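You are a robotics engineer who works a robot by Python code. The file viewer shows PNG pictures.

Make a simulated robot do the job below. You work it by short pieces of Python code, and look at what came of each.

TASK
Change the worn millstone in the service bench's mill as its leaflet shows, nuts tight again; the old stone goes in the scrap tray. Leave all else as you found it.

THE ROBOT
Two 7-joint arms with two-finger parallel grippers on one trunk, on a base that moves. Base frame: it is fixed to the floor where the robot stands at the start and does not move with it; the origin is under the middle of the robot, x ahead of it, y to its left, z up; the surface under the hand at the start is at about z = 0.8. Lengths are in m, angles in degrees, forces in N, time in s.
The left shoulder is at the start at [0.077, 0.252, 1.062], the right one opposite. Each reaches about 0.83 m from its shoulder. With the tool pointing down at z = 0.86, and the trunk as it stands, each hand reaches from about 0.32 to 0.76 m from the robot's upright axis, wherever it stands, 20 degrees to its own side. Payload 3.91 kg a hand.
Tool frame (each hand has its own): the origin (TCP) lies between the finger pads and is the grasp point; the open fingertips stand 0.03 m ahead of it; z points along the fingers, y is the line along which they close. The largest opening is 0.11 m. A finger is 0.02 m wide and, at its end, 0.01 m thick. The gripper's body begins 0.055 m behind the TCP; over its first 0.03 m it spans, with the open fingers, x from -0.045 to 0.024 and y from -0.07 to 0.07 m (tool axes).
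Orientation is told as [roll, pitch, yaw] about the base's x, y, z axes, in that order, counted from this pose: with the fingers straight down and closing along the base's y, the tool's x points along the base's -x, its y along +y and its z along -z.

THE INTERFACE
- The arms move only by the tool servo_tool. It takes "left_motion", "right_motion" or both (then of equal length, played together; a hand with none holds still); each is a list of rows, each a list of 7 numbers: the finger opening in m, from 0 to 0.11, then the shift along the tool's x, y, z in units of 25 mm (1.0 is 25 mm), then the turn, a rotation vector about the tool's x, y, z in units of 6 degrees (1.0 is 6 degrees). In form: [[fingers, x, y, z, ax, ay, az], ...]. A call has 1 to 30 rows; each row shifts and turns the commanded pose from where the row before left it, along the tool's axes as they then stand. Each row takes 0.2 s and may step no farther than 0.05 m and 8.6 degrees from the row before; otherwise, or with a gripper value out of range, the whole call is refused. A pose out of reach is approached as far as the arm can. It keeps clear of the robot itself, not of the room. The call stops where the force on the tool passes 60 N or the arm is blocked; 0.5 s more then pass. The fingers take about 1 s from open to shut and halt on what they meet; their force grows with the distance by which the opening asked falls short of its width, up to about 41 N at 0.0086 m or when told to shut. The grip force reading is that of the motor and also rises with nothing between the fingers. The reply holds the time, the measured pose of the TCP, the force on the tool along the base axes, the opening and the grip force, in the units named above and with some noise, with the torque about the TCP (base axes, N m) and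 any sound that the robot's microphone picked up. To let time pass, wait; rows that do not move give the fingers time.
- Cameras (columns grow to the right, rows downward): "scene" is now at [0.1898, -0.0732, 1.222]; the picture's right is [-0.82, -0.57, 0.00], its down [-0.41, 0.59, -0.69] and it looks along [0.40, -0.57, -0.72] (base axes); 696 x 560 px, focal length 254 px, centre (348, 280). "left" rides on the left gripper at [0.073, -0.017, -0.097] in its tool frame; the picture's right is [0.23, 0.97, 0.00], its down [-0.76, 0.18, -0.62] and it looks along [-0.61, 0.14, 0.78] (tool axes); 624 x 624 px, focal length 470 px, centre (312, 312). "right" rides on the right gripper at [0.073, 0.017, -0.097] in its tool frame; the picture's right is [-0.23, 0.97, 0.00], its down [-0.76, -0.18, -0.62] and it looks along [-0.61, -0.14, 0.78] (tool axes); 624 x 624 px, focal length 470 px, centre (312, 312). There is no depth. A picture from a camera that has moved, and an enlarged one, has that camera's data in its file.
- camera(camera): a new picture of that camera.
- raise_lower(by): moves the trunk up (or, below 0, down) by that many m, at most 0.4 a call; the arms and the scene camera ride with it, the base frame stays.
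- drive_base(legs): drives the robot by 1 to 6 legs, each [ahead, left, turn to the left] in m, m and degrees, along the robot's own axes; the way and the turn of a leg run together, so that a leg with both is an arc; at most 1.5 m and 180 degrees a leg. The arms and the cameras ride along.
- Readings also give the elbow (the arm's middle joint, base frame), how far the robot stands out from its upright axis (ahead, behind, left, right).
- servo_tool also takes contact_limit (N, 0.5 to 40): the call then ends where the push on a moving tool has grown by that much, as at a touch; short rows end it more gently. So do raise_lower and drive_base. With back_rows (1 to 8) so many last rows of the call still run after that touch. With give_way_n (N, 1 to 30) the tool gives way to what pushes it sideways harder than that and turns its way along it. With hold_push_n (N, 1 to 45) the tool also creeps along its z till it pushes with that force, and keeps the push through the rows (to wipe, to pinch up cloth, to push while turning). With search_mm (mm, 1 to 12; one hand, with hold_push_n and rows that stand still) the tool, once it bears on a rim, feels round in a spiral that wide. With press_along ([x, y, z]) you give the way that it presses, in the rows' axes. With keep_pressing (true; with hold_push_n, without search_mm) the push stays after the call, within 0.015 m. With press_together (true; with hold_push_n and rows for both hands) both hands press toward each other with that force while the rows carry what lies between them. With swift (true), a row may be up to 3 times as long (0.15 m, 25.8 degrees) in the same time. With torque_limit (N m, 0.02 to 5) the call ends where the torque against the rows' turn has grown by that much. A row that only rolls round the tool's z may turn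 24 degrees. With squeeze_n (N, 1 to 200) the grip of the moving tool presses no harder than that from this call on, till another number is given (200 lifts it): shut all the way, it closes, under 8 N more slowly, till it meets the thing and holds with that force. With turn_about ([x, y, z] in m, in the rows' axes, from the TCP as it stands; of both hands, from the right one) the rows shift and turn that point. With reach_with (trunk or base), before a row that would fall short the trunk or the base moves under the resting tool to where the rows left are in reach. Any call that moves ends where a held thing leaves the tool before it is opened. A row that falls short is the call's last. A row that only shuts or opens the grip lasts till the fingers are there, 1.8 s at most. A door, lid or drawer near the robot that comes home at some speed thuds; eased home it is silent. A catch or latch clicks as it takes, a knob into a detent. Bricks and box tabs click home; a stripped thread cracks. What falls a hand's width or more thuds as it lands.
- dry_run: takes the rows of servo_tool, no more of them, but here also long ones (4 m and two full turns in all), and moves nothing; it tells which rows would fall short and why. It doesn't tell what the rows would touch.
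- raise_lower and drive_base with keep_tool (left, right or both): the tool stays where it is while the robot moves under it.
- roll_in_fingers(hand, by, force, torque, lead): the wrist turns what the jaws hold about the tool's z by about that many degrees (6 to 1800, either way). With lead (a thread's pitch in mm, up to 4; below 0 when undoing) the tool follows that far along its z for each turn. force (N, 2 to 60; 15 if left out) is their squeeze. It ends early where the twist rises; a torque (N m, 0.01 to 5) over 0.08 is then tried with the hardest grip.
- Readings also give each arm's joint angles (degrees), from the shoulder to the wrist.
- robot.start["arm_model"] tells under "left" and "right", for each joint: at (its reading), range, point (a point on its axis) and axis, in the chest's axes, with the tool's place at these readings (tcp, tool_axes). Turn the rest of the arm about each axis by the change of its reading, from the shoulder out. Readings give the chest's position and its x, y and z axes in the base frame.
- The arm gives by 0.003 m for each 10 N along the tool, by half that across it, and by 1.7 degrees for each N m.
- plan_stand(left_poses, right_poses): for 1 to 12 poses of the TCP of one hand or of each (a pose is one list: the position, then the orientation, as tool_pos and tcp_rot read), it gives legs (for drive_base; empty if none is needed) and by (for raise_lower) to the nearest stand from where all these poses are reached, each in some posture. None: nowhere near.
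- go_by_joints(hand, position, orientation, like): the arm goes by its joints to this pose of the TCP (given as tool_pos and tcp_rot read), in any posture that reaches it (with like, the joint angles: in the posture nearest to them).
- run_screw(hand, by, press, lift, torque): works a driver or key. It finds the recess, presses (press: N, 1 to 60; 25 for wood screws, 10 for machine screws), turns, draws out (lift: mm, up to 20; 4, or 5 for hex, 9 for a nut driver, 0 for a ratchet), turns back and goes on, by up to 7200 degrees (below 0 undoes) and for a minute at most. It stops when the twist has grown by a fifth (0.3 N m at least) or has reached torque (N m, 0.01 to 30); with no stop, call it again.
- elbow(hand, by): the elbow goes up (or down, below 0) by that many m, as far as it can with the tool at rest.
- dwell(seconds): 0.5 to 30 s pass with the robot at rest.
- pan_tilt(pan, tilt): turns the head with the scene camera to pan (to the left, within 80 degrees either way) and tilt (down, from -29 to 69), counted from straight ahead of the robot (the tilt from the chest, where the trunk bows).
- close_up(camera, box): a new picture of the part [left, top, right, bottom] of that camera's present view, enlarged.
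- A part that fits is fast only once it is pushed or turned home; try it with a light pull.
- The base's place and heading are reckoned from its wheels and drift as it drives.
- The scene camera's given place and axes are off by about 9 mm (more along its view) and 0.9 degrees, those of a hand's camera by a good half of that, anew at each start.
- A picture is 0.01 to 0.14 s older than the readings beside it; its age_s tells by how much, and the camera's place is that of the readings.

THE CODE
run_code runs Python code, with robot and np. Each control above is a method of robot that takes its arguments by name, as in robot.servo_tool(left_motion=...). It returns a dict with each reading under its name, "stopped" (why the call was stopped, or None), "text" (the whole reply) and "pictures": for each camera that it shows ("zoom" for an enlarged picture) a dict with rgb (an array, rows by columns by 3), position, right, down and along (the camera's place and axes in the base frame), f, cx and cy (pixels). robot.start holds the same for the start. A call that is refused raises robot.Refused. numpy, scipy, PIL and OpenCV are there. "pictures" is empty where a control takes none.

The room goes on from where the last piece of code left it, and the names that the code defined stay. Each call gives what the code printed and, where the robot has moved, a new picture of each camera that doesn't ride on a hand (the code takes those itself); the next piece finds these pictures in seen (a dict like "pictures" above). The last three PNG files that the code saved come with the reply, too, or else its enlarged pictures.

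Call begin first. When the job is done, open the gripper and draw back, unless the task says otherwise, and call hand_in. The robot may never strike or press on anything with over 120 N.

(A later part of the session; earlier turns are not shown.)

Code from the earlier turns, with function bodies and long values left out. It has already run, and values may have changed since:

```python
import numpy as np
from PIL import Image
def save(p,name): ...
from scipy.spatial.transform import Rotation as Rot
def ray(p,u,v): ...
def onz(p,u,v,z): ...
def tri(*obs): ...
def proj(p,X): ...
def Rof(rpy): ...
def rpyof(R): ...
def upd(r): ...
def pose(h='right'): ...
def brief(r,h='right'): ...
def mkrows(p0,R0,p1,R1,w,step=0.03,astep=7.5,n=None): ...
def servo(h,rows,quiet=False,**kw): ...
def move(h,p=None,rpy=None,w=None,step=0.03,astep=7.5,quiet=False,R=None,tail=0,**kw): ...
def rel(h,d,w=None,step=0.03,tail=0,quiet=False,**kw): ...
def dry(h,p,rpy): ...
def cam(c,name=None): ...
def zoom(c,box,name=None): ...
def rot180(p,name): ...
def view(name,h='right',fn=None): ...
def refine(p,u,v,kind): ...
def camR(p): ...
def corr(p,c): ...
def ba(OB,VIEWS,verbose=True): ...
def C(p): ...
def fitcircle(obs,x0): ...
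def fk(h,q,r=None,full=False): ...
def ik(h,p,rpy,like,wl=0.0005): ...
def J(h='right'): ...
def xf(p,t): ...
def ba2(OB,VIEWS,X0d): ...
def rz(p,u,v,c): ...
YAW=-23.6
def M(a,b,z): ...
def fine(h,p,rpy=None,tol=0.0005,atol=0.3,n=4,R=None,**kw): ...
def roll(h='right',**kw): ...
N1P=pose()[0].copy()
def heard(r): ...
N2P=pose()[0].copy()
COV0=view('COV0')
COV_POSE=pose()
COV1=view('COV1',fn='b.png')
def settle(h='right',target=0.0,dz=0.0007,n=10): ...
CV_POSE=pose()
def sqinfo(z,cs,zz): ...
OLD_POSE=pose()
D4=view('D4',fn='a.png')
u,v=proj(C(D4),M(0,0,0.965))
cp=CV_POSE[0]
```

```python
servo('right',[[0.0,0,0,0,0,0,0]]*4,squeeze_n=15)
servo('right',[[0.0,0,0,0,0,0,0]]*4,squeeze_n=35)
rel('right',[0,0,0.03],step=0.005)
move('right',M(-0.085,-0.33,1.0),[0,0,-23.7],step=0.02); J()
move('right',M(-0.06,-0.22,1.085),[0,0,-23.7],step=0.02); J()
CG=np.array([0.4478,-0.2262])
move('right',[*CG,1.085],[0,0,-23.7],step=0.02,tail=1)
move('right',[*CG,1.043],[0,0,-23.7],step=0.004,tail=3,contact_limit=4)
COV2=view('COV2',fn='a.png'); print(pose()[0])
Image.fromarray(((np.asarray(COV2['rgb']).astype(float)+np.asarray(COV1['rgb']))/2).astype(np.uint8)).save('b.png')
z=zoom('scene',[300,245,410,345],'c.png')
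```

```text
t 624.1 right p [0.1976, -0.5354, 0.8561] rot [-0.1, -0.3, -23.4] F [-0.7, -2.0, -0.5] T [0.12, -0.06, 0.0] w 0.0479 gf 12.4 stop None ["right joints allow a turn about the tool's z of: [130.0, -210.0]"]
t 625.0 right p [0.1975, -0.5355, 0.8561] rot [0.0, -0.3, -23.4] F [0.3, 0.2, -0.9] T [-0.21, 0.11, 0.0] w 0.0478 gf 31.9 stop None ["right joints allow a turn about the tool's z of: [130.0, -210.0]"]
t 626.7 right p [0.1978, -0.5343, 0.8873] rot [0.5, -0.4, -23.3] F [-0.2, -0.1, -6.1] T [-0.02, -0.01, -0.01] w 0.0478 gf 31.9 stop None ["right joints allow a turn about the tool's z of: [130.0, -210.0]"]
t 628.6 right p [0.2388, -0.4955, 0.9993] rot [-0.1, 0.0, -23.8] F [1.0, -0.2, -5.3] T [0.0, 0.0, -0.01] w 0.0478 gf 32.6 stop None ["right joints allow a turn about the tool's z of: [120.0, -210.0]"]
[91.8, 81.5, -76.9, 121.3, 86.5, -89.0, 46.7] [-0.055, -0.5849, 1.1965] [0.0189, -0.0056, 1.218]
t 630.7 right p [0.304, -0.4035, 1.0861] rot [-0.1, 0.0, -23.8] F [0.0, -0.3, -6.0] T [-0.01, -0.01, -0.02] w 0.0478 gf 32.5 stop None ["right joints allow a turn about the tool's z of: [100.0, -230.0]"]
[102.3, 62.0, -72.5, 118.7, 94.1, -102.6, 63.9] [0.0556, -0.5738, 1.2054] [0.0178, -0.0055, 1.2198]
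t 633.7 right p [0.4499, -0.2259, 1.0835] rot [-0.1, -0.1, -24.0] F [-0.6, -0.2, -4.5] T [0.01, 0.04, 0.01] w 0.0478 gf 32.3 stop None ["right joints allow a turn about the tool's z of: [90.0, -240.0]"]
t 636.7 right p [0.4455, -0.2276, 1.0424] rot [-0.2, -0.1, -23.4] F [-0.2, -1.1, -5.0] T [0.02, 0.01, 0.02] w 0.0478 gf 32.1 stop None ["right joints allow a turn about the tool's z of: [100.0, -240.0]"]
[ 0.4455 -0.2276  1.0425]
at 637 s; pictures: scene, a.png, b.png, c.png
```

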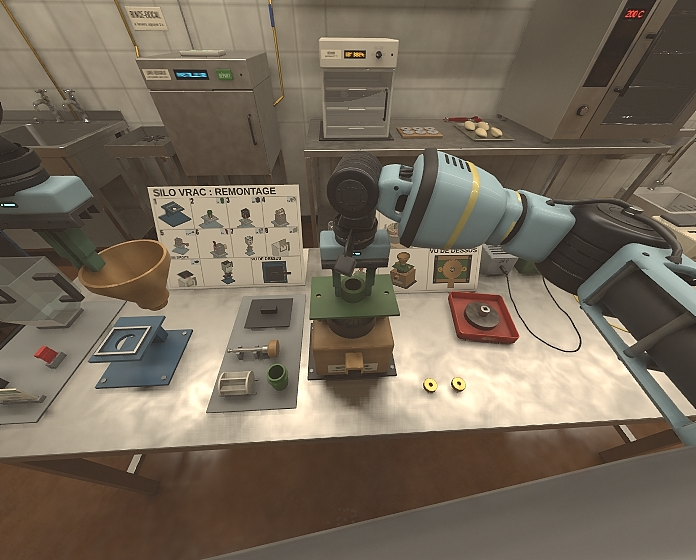

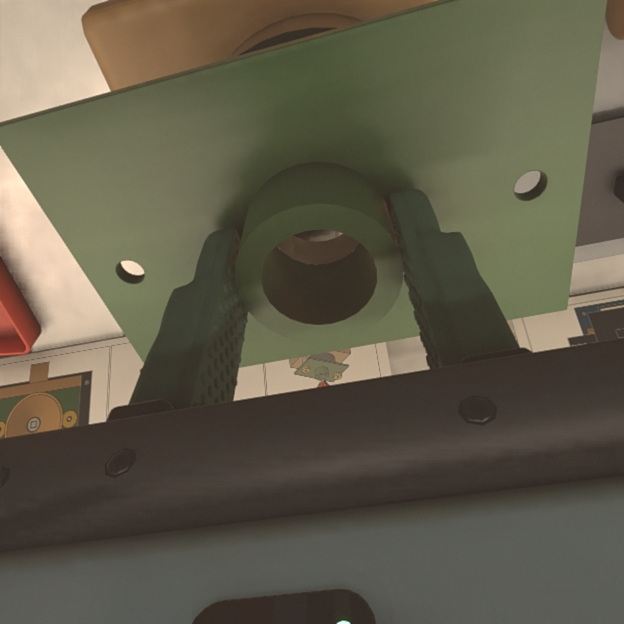

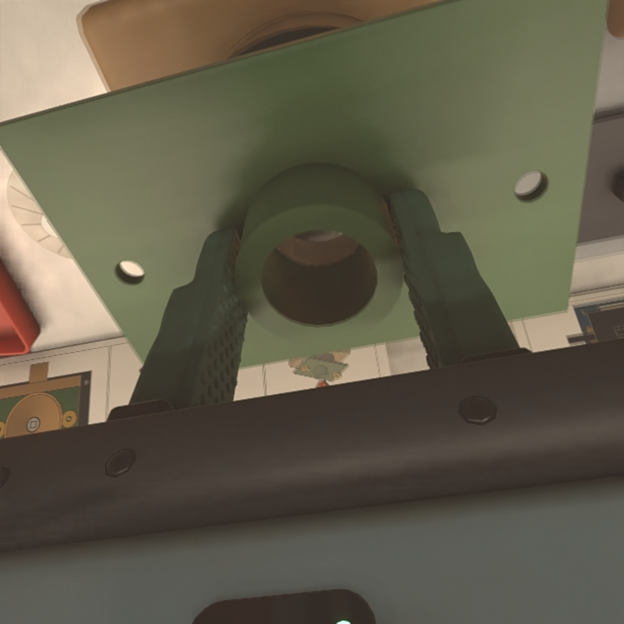

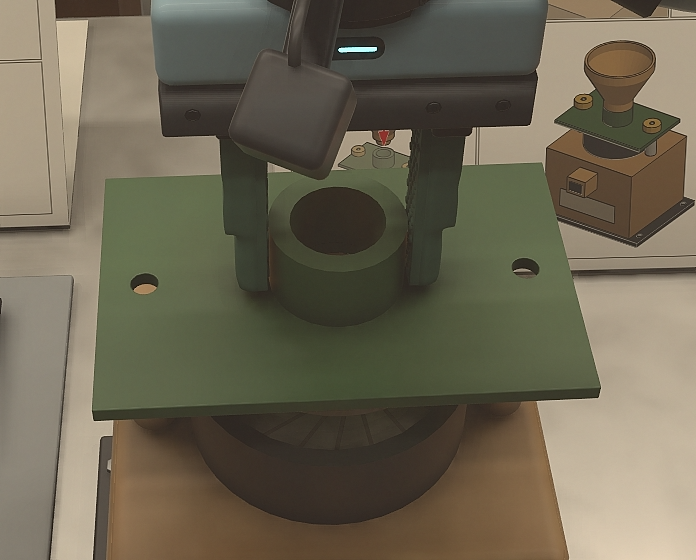

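```python
def descend(h,xy,rpy,z1,dz=0.003,g=0.5,lim=4,step=0.001):
    r=None
    while pose(h)[0][2]>z1+0.0007:
        p0,R0=pose(h); e=np.array(xy)-p0[:2]; d=min(dz,p0[2]-z1)
        Rg=R0@Rot.from_rotvec(g*Rot.from_matrix(R0.T@Rof(rpy)).as_rotvec()).as_matrix()
        r=move(h,p0+[g*e[0],g*e[1],-d],R=Rg,step=step,tail=2,quiet=True,contact_limit=lim)
        print('  p',r[h+'_tool_pos'],r[h+'_tcp_rot'],'err',np.round((np.array(xy)-pose(h)[0][:2])*1000,1),'F',r[h+'_force'],r[h+'_ft_torque'],heard(r))
        if r['stopped']: break
    return r
CG=np.array([0.4482,-0.2263])
descend('right',CG,[0,-0.1,-23.6],1.031,dz=0.003,g=0.6)
cam('right','a.png'); z=zoom('scene',[300,245,410,345],'c.png')
```

```text
p [0.4486, -0.2261, 1.0403] [-0.2, -0.1, -23.4] err [-0.4 -0.2] F [-0.6, 0.3, -5.9] [-0.01, 0.0, -0.01] []
  p [0.4494, -0.2255, 1.0367] [0.4, 0.0, -23.9] err [-1.2 -0.8] F [0.0, -0.1, -4.5] [-0.05, 0.02, 0.01] []
  p [0.448, -0.2283, 1.0341] [0.1, 0.0, -23.6] err [0.2 2. ] F [1.5, -0.2, -4.9] [0.0, -0.01, -0.01] []
  p [0.446, -0.225, 1.0316] [0.1, 0.0, -23.6] err [ 2.2 -1.3] F [0.5, 0.0, -4.7] [0.01, -0.02, 0.02] []
at 643 s; pictures: scene, a.png, c.png
```

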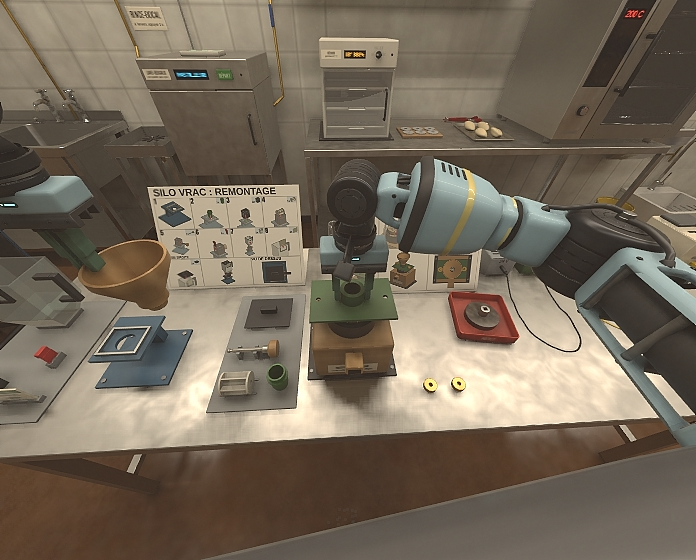

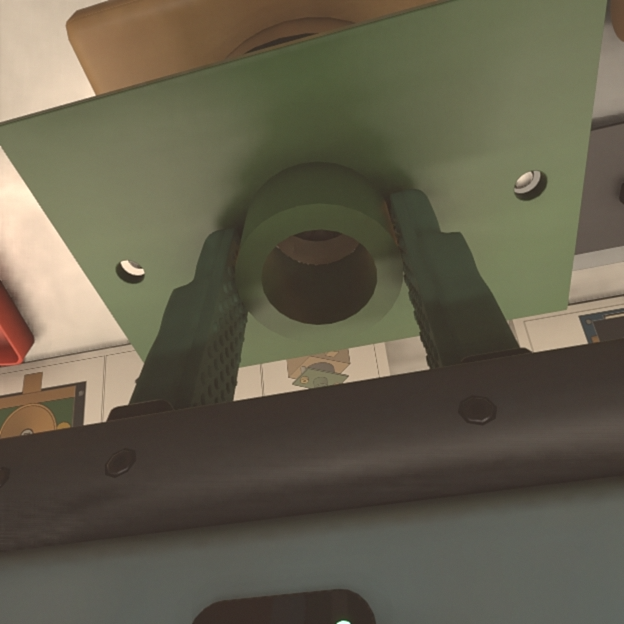

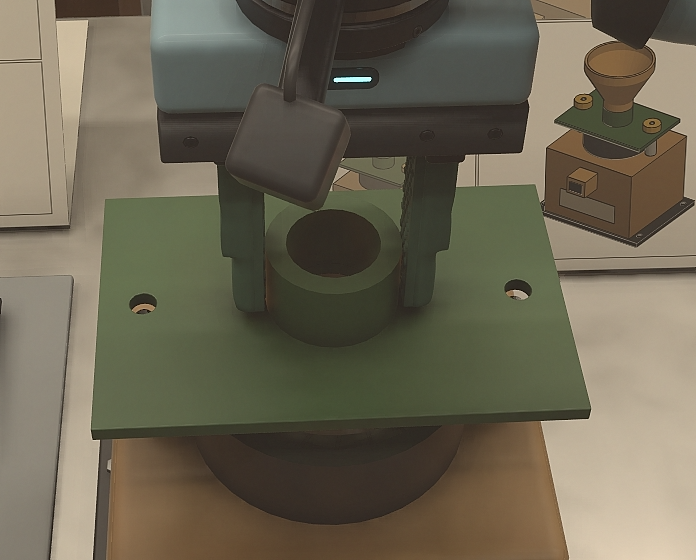

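```python
descend('right',CG,[0,-0.1,-23.6],1.021,dz=0.002,g=0.25)
cam('right','a.png'); z=zoom('scene',[300,245,410,345],'c.png')
```

```text
p [0.4479, -0.2266, 1.0287] [0.1, 0.0, -23.6] err [0.3 0.3] F [0.7, -0.7, -5.6] [0.03, 0.0, -0.02] []
  p [0.4483, -0.2257, 1.027] [0.1, 0.0, -23.6] err [-0.1 -0.6] F [0.7, 0.3, -5.6] [0.0, -0.04, 0.0] []
  p [0.4481, -0.2258, 1.0232] [0.1, 0.0, -23.6] err [ 0.1 -0.5] F [-0.4, 0.1, -5.6] [0.04, -0.06, 0.04] []
  p [0.4489, -0.2262, 1.023] [0.1, 0.0, -23.6] err [-0.7 -0.1] F [0.3, 0.4, -4.7] [-0.03, 0.0, 0.01] []
  p [0.4473, -0.2262, 1.0204] [0.1, 0.0, -23.6] err [ 0.9 -0.1] F [-0.5, -0.7, -5.4] [0.0, -0.02, 0.03] []
at 649 s; pictures: scene, a.png, c.png
```

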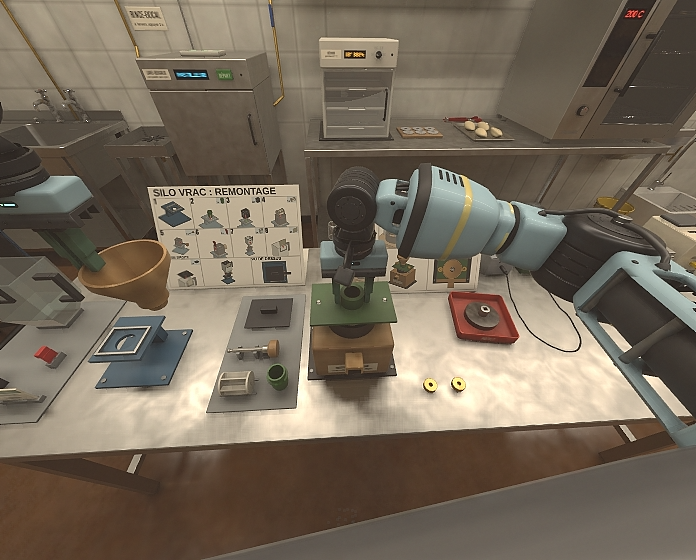

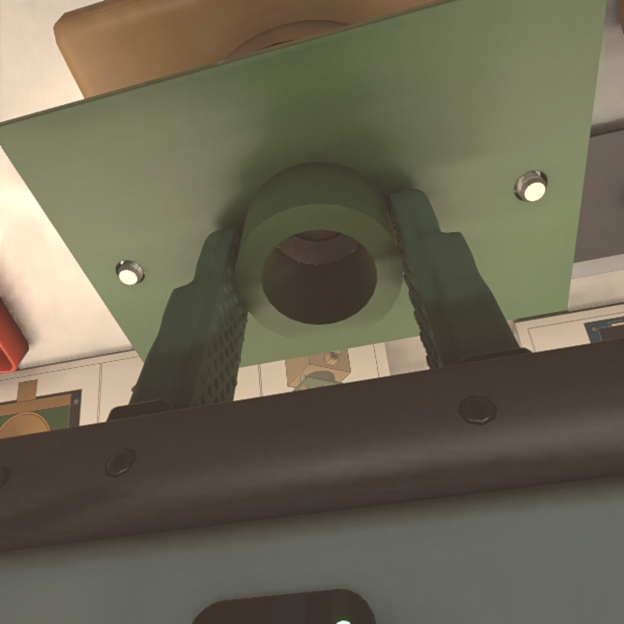

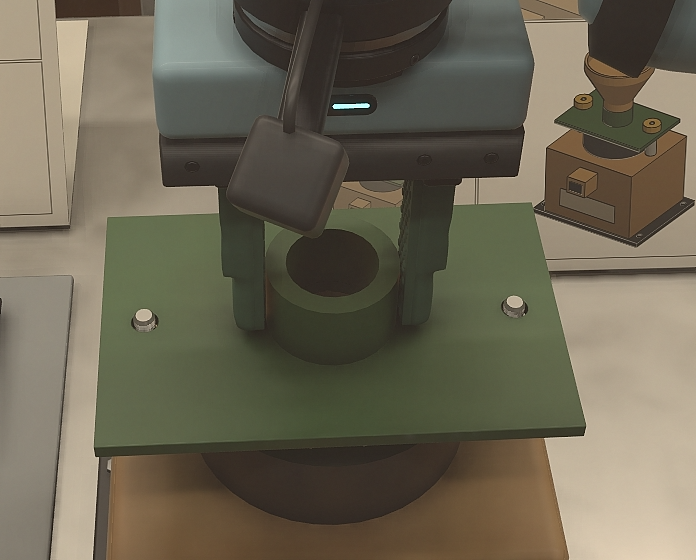

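```python
r=rel('right',[0.0003,0,-0.018],step=0.0012,contact_limit=6)
settle(target=5,dz=0.0008,n=10)
COV3=view('COV3',fn='a.png'); print(pose()[0],COV_POSE[0])
Image.fromarray(((np.asarray(COV3['rgb']).astype(float)+np.asarray(COV0['rgb']))/2).astype(np.uint8)).save('b.png')
z=zoom('scene',[300,255,410,345],'c.png')
```

```text
t 652.5 right p [0.4482, -0.2254, 1.0083] rot [0.1, -0.3, -23.4] F [0.2, 0.0, -5.8] T [-0.01, 0.01, 0.0] w 0.0478 gf 32.1 stop stopped in row 16 (right hand): the force on the tool changed by as much as was asked; the commanded pose now lies on the row's line, as far along as the tool got ["right joints allow a turn about the tool's z of: [100.0, -240.0]", "stopped in row 16 (right hand): the force on the tool changed by as much as was asked; the commanded pose now lies on the row's line, as far along as the tool got"]
  z [0.4479, -0.2251, 1.0083] F [-0.4, 0.2, -1.1] T [0.14, 0.1, 0.04] []
  z [0.448, -0.2252, 1.0083] F [0.9, 0.7, 0.6] T [0.13, -0.23, 0.0] []
  z [0.4479, -0.2252, 1.0082] F [0.3, -0.9, 3.5] T [-0.34, 0.26, -0.04] []
  z [0.448, -0.2251, 1.0082] F [-0.3, -0.2, 4.5] T [0.01, 0.02, 0.02] []
  z [0.448, -0.2251, 1.0082] F [-0.8, -1.1, 4.4] T [0.02, 0.02, -0.03] []
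  z [0.448, -0.2251, 1.0082] F [-0.1, -0.4, 6.0] T [0.0, 0.07, 0.01] []
[ 0.448  -0.2251  1.0082] [ 0.4487 -0.2266  1.0067]
at 660 s; pictures: scene, a.png, b.png, c.png
```

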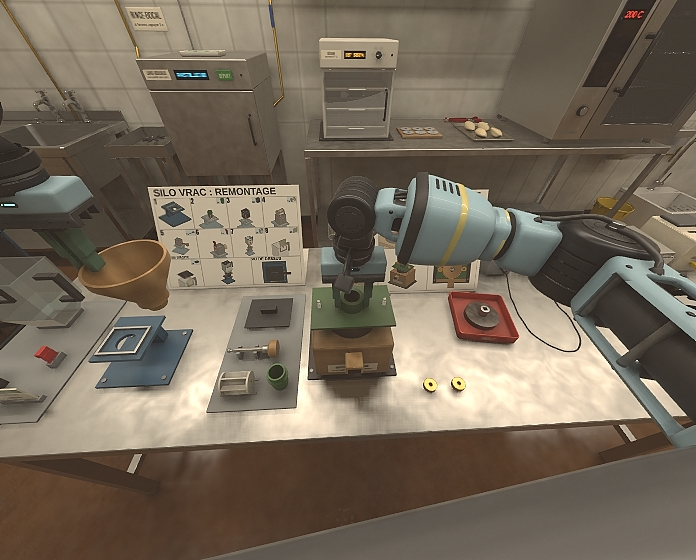

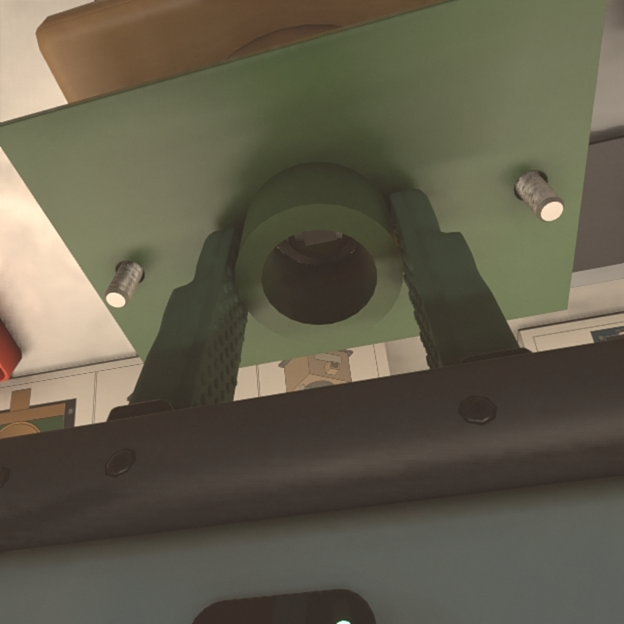

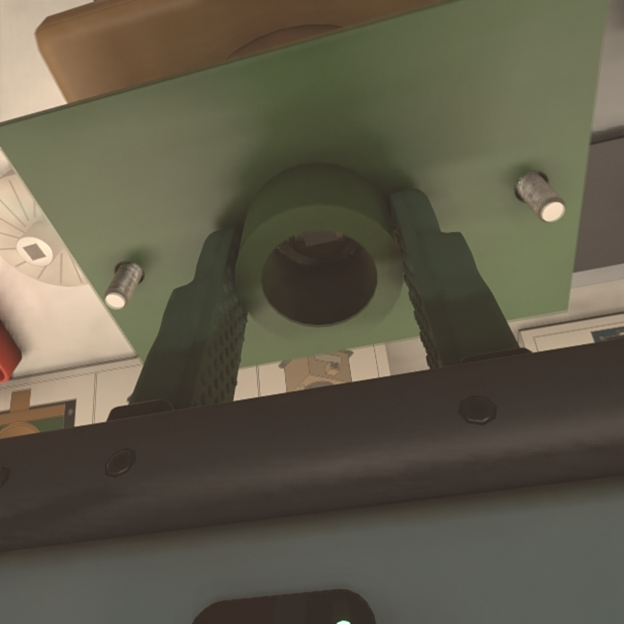

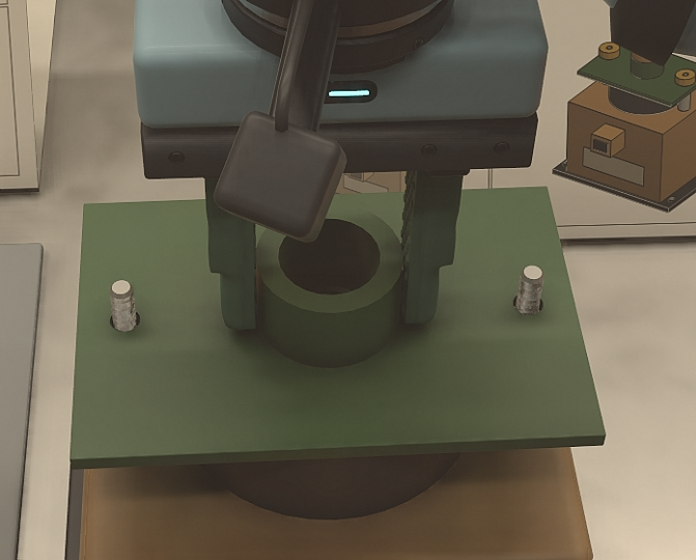

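```python
rel('right',[0,0,0.003],step=0.001,tail=3)
servo('right',[[0.051,0,0,0,0,0,0]]*2+[[0.064,0,0,0,0,0,0]]*2)
rel('right',[0,0,0.06],step=0.01)
move('right',[N2P[0],N2P[1],1.06],[0,0,YAW],w=0.045)
move('right',[N2P[0],N2P[1],0.872],[0,0,YAW],w=0.045,step=0.025,tail=2)
G1=view('G1',fn='a.png'); print(N1P,N2P,pose()[0])
```

```text
t 660.8 right p [0.448, -0.2251, 1.0082] rot [0.0, -0.3, -23.6] F [-1.5, 0.4, -0.4] T [-0.02, -0.02, -0.02] w 0.0478 gf 32.2 stop None ["right joints allow a turn about the tool's z of: [100.0, -240.0]"]
t 662.4 right p [0.4483, -0.2253, 1.0081] rot [0.0, -0.3, -23.5] F [-1.2, 0.8, -0.4] T [0.0, 0.0, -0.01] w 0.0636 gf 0.0 stop None ["right joints allow a turn about the tool's z of: [100.0, -240.0]"]
t 664.3 right p [0.4471, -0.2253, 1.0654] rot [0.1, -0.4, -23.6] F [-0.5, 0.1, -1.3] T [-0.01, 0.0, 0.0] w 0.0636 gf 0.1 stop None ["right joints allow a turn about the tool's z of: [100.0, -240.0]"]
t 666.2 right p [0.2771, -0.3428, 1.0602] rot [-0.2, 0.2, -23.5] F [0.3, 0.5, 0.6] T [-0.04, 0.03, -0.05] w 0.0445 gf 0.1 stop None ["right joints allow a turn about the tool's z of: [90.0, -250.0]"]
t 668.8 right p [0.2793, -0.3408, 0.8744] rot [0.3, 0.2, -23.6] F [-0.1, -0.4, -0.1] T [0.0, 0.01, 0.01] w 0.0445 gf 0.1 stop None ["right joints allow a turn about the tool's z of: [100.0, -250.0]"]
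[ 0.2515 -0.4019  0.8302] [ 0.278  -0.342   0.8314] [ 0.2794 -0.3409  0.8749]
at 669 s; pictures: scene, a.png
```

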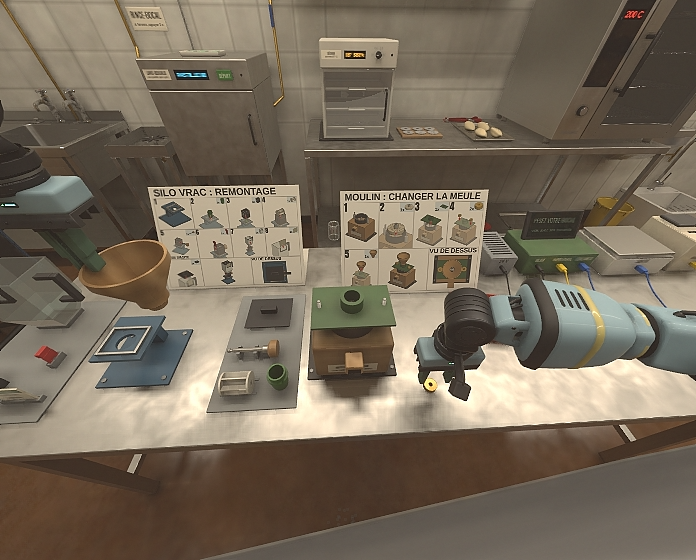

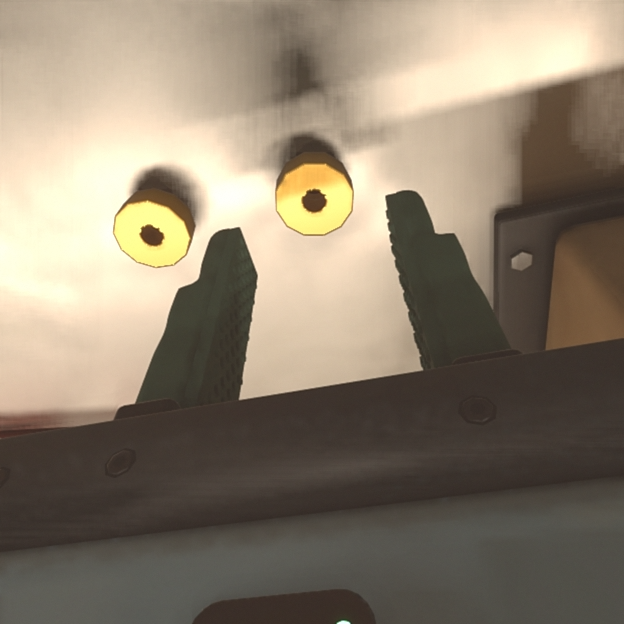

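```python
print(onz(C(G1),314.5,201,0.8155),onz(C(G1),152.5,235.5,0.8155))
descend('right',[0.2778,-0.3420],[0,0,YAW],0.8338,dz=0.014,g=0.5,step=0.004)
servo('right',[[0.0,0,0,0,0,0,0]]*4,squeeze_n=15)
NUTG=pose()
rel('right',[0,0,0.02],step=0.005,tail=2)
p=cam('right','a.png'); zoom('right',[250,190,390,330],'b.png')
```

```text
[ 0.2774 -0.3413  0.8155] [ 0.2513 -0.3999  0.8155]
  p [0.2778, -0.3422, 0.8594] [0.3, 0.2, -23.6] err [0.  0.2] F [-0.5, 0.0, 0.2] [-0.01, -0.02, -0.03] []
  p [0.2774, -0.3423, 0.845] [-0.2, -0.1, -23.5] err [0.4 0.3] F [-0.5, 0.3, -0.1] [0.02, -0.04, 0.0] []
  p [0.2787, -0.3417, 0.8338] [-0.2, -0.1, -23.6] err [-0.9 -0.3] F [0.7, -0.3, 0.4] [0.02, 0.0, 0.01] []
t 675.5 right p [0.2787, -0.3418, 0.8338] rot [-0.3, 0.0, -23.6] F [0.0, -0.7, 0.5] T [0.02, -0.02, -0.03] w 0.0294 gf 11.7 stop None ["right joints allow a turn about the tool's z of: [100.0, -250.0]"]
t 677.0 right p [0.2792, -0.3417, 0.8547] rot [-0.3, -0.1, -23.6] F [0.1, 0.8, -0.9] T [0.03, 0.01, 0.0] w 0.0294 gf 12.4 stop None ["right joints allow a turn about the tool's z of: [100.0, -250.0]"]
at 677 s; pictures: scene, a.png, b.png
```

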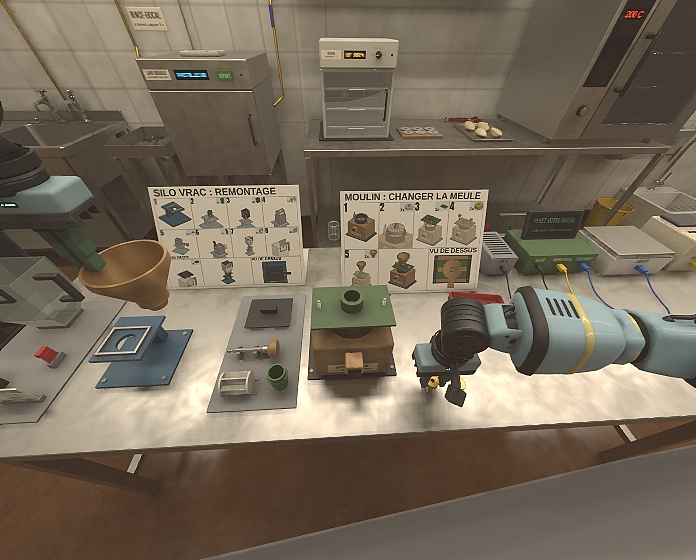

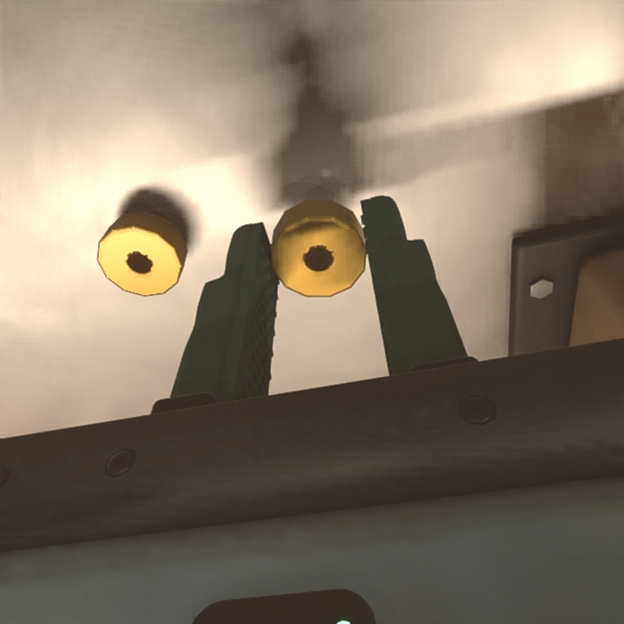

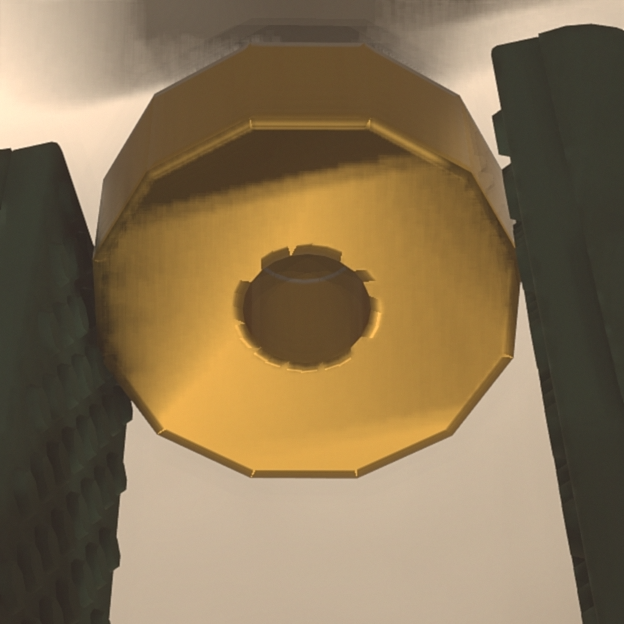

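```python
move('right',[0.279,-0.342,1.07],[0,0,YAW],step=0.025)
SL=np.array([0.4750,-0.1636]); SR=np.array([0.4209,-0.2883])
move('right',[*SL,1.07],[0,0,YAW],step=0.025,tail=1)
descend('right',SL,[0,0,YAW],1.05,dz=0.01,g=0.4,step=0.003)
H1=view('H1',fn='a.png'); print(pose()[0],proj(C(H1),[*SL,0.9875])); z=zoom('scene',[285,245,385,335],'c.png')
```

```text
t 679.3 right p [0.2781, -0.3428, 1.0703] rot [-0.2, -0.1, -23.6] F [-0.4, -0.2, -0.3] T [-0.02, -0.01, 0.02] w 0.0294 gf 12.1 stop None ["right joints allow a turn about the tool's z of: [90.0, -250.0]"]
t 682.1 right p [0.4755, -0.1638, 1.0698] rot [0.2, 0.2, -23.7] F [0.5, 0.3, -0.5] T [0.0, 0.06, -0.03] w 0.0294 gf 12.2 stop None ["right joints allow a turn about the tool's z of: [90.0, -240.0]"]
  p [0.4755, -0.1632, 1.0607] [0.1, 0.2, -23.7] err [-0.5 -0.4] F [1.3, -0.3, -0.2] [-0.01, 0.02, -0.01] []
  p [0.4744, -0.1631, 1.0493] [0.2, 0.2, -23.7] err [ 0.6 -0.5] F [-0.1, -0.6, -0.4] [0.01, -0.03, 0.03] []
[ 0.4744 -0.1632  1.0495] [314.9305 194.3802]
at 685 s; pictures: scene, a.png, c.png
```

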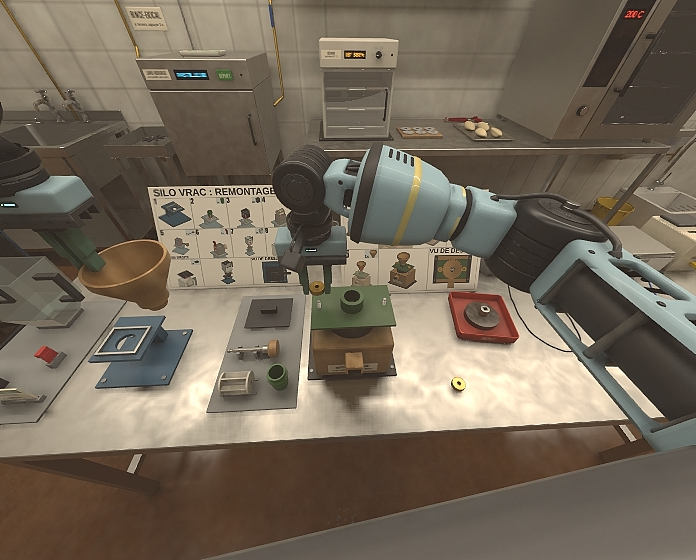

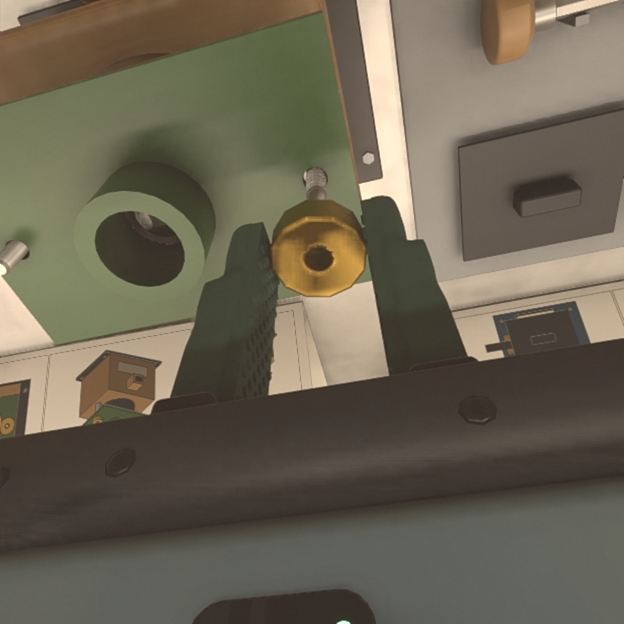

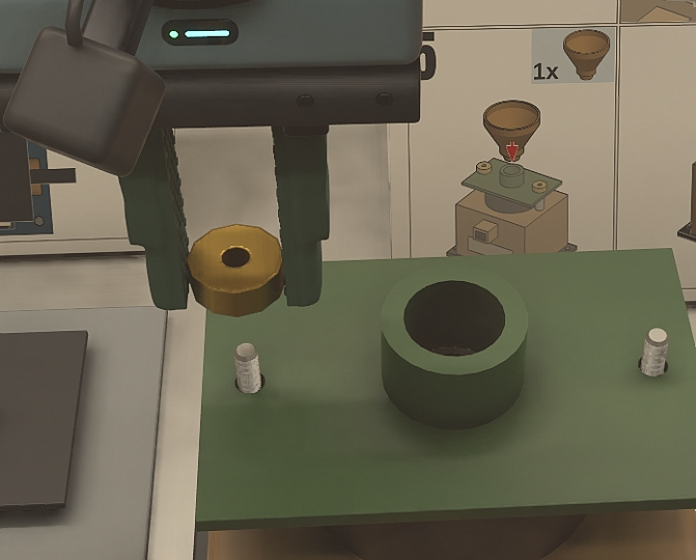

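```python
descend('right',SL,[0,0,YAW],1.027,dz=0.006,g=0.3,step=0.002,lim=3)
r=descend('right',SL,[0,0,YAW],1.006,dz=0.003,g=0.2,step=0.001,lim=3)
cam('right','a.png'); z=zoom('scene',[285,245,385,335],'c.png')
```

```text
p [0.4756, -0.1637, 1.0446] [0.2, 0.2, -23.7] err [-0.6  0.1] F [-0.4, -0.2, 0.0] [-0.04, -0.03, -0.04] []
  p [0.4748, -0.1644, 1.0387] [0.2, 0.2, -23.8] err [0.2 0.8] F [-0.5, -0.5, -0.8] [-0.01, 0.0, 0.01] []
  p [0.4772, -0.1637, 1.0315] [0.1, 0.2, -23.7] err [-2.2  0.1] F [-0.5, 0.5, 0.2] [-0.02, -0.01, -0.01] []
  p [0.4753, -0.1636, 1.0273] [0.2, -0.3, -23.2] err [-0.3  0. ] F [-0.4, -0.3, -0.4] [0.03, 0.02, -0.02] []
  p [0.4753, -0.1643, 1.0245] [0.1, -0.3, -23.2] err [-0.3  0.7] F [-0.6, -0.4, -1.2] [0.0, 0.01, 0.03] []
  p [0.4756, -0.1633, 1.0219] [-0.4, -0.1, -23.7] err [-0.6 -0.3] F [-0.2, 0.3, -0.9] [-0.01, 0.03, -0.02] []
  p [0.4747, -0.1629, 1.0195] [-0.4, -0.1, -23.7] err [ 0.3 -0.7] F [-1.2, -0.5, -1.2] [-0.01, -0.02, 0.02] []
  p [0.475, -0.163, 1.0145] [0.1, -0.3, -23.7] err [ 0.  -0.6] F [0.0, -0.4, -0.3] [0.02, 0.01, 0.01] []
t 698.0 right p [0.4753, -0.1635, 1.0129] rot [0.0, -0.2, -23.7] F [-1.1, 0.8, 0.0] T [-0.03, 0.05, 0.01] w 0.0294 gf 11.9 stop stopped in row 6 (right hand): the force on the tool changed by as much as was asked; the commanded pose now lies on the row's line, as far along as the tool got ["right joints allow a turn about the tool's z of: [100.0, -240.0]", "stopped in row 6 (right hand): the force on the tool changed by as much as was asked; the commanded pose now lies on the row's line, as far along as the tool got"]
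  p [0.4753, -0.1635, 1.0129] [0.0, -0.2, -23.7] err [-0.3 -0.1] F [-1.1, 0.8, 0.0] [-0.03, 0.05, 0.01] []
at 698 s; pictures: scene, a.png, c.png
```

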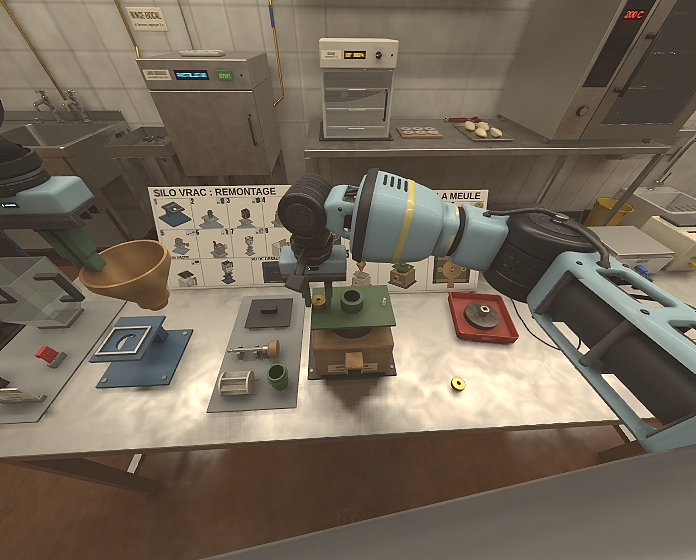

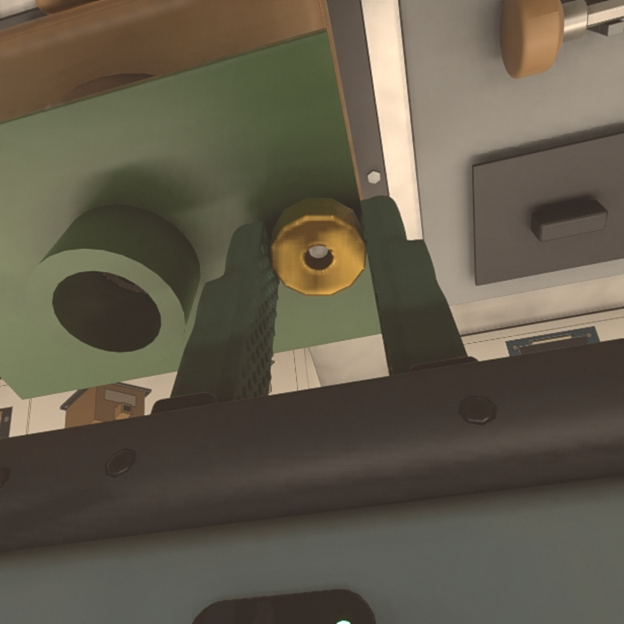

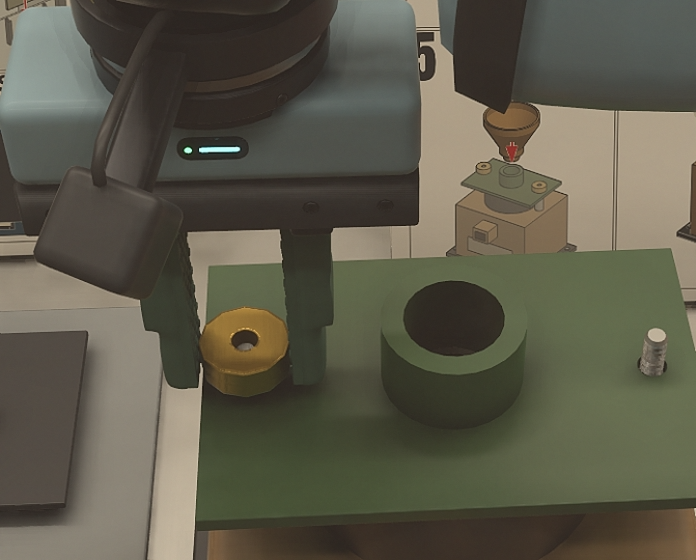

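```python
servo('right',[[0,0,0,0,0,0,0]]*3,squeeze_n=20)
r=servo('right',[[0,0,0,0,0,0,-1.25]]*16,hold_push_n=2.5)
r=servo('right',[[0,0,0,0,0,0,1.2]]*28,hold_push_n=3,torque_limit=0.15)
r=upd(robot.dwell(seconds=0.6)); brief(r)
cam('right','a.png'); z=zoom('scene',[285,245,385,335],'c.png')
```

```text
t 698.7 right p [0.4753, -0.1635, 1.0129] rot [0.0, -0.2, -23.7] F [-0.8, 0.9, -0.5] T [-0.03, -0.02, -0.03] w 0.0292 gf 19.5 stop None ["right joints allow a turn about the tool's z of: [100.0, -240.0]"]
t 702.5 right p [0.476, -0.1637, 1.0091] rot [-0.3, 0.2, 95.6] F [2.7, -1.1, 1.5] T [0.01, 0.0, -0.35] w 0.0275 gf 16.8 stop None ["right joints allow a turn about the tool's z of: [220.0, -120.0]"]
t 708.5 right p [0.475, -0.1635, 1.009] rot [0.4, 0.0, -104.9] F [3.4, -1.1, 2.6] T [-0.09, 0.0, 0.04] w 0.0271 gf 20.1 stop None ["right joints allow a turn about the tool's z of: [20.0, -330.0]"]
t 709.1 right p [0.475, -0.1635, 1.009] rot [0.4, 0.0, -105.0] F [3.7, -1.7, 2.7] T [-0.09, -0.02, 0.01] w 0.0271 gf 20.0 stop None []
at 709 s; pictures: scene, a.png, c.png
```

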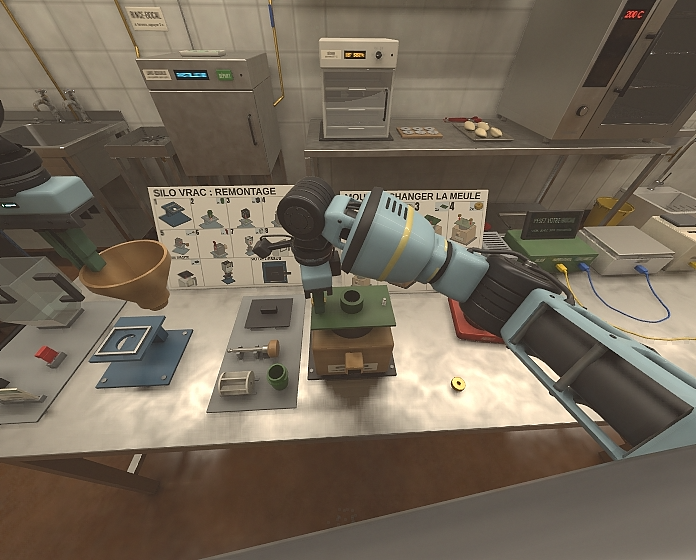

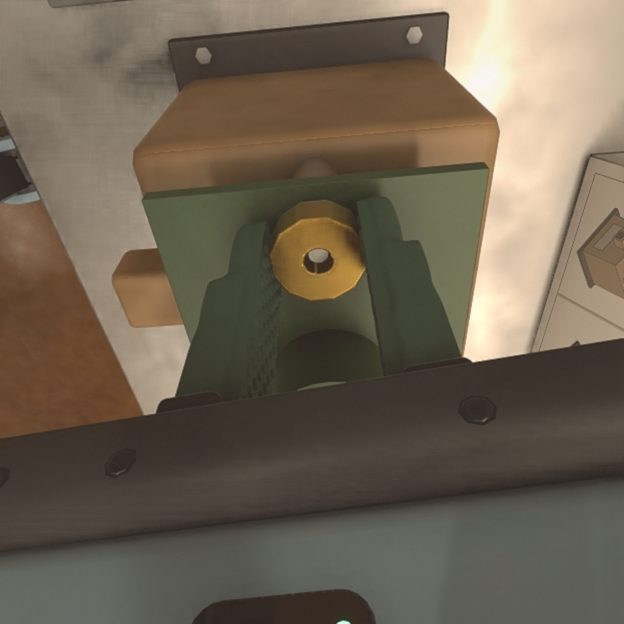

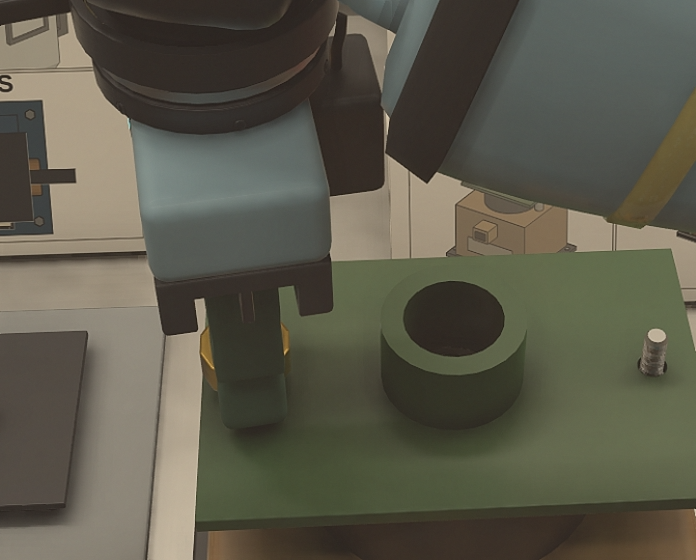

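```python
rel('right',[0,0,0.0008],tail=2)
servo('right',[[0.032,0,0,0,0,0,0]]*2+[[0.042,0,0,0,0,0,0]]*2)
move('right',[*SL,1.0095],[0,0,YAW],tail=2)
H2=view('H2',fn='a.png'); zoom('right',[250,190,390,330],'b.png'); z=zoom('scene',[285,245,385,335],'c.png')
```

```text
t 709.8 right p [0.475, -0.1635, 1.009] rot [0.4, 0.0, -105.0] F [2.9, -1.9, 0.6] T [-0.08, -0.02, -0.01] w 0.0271 gf 20.3 stop None ["right joints allow a turn about the tool's z of: [20.0, -330.0]"]
t 711.2 right p [0.4745, -0.1631, 1.0091] rot [0.4, 0.0, -105.5] F [0.0, 0.6, -0.5] T [0.01, 0.03, 0.03] w 0.0424 gf 0.0 stop None ["right joints allow a turn about the tool's z of: [20.0, -330.0]"]
t 714.0 right p [0.4749, -0.1637, 1.0095] rot [0.1, 0.1, -23.0] F [-0.5, 0.7, 0.0] T [-0.01, 0.01, -0.03] w 0.0424 gf 0.0 stop None ["right joints allow a turn about the tool's z of: [100.0, -240.0]"]
at 714 s; pictures: scene, a.png, b.png, c.png
```

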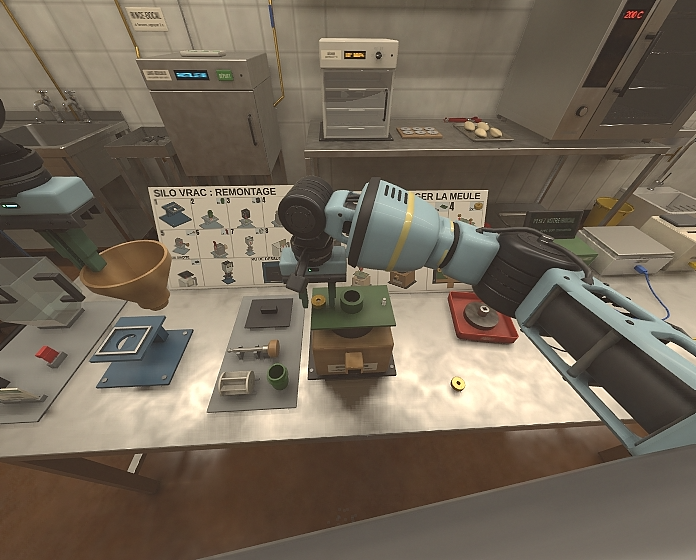

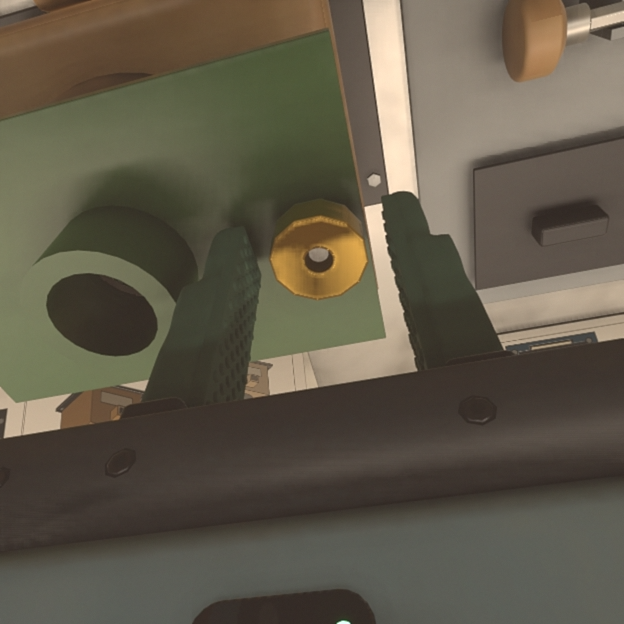

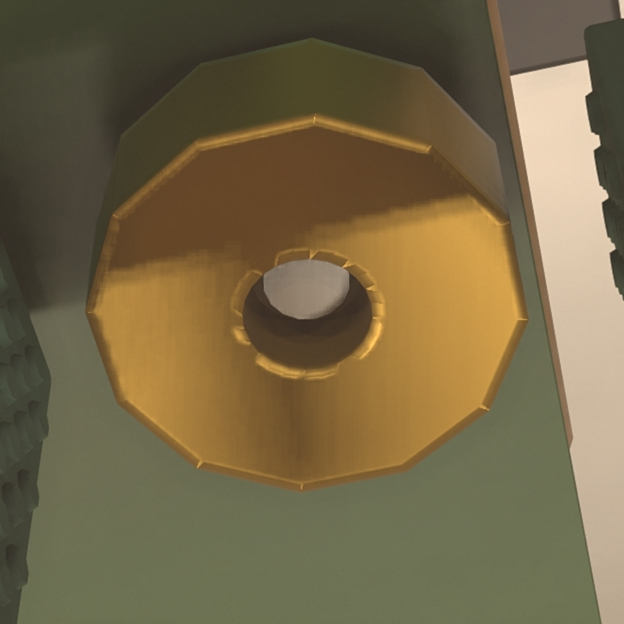

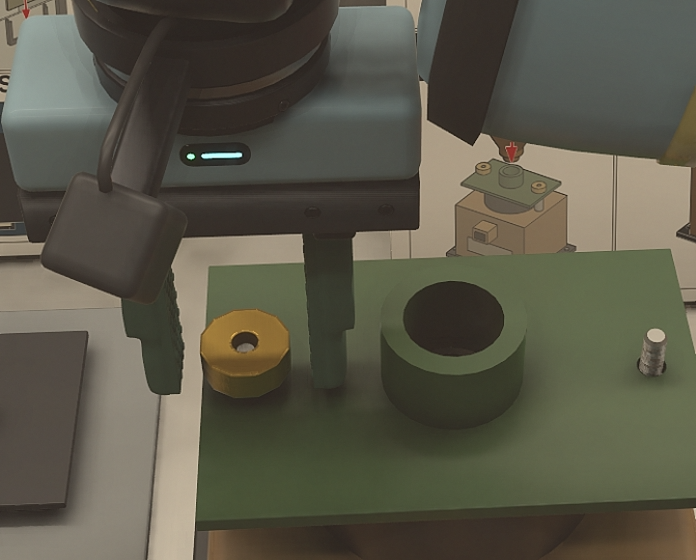

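```python
r=roll(by=900,force=15,lead=1.25); J()
cam('right','a.png'); zoom('right',[250,190,390,330],'b.png'); z=zoom('scene',[285,245,385,335],'c.png')
```

```text
t 772.8 right p [0.4758, -0.1642, 1.0051] rot [0.2, -0.1, -24.1] F [-0.4, 0.0, 0.3] T [-0.01, 0.0, 0.0] w 0.0443 gf 0.1 stop None ['fingers rolled: 900.0', 'strokes: 6']
[81.3, 5.4, -55.0, 83.1, 56.7, -114.7, 69.0] [0.2581, -0.3478, 1.0773] [0.0178, -0.0055, 1.2179]
at 773 s; pictures: scene, a.png, b.png, c.png
```

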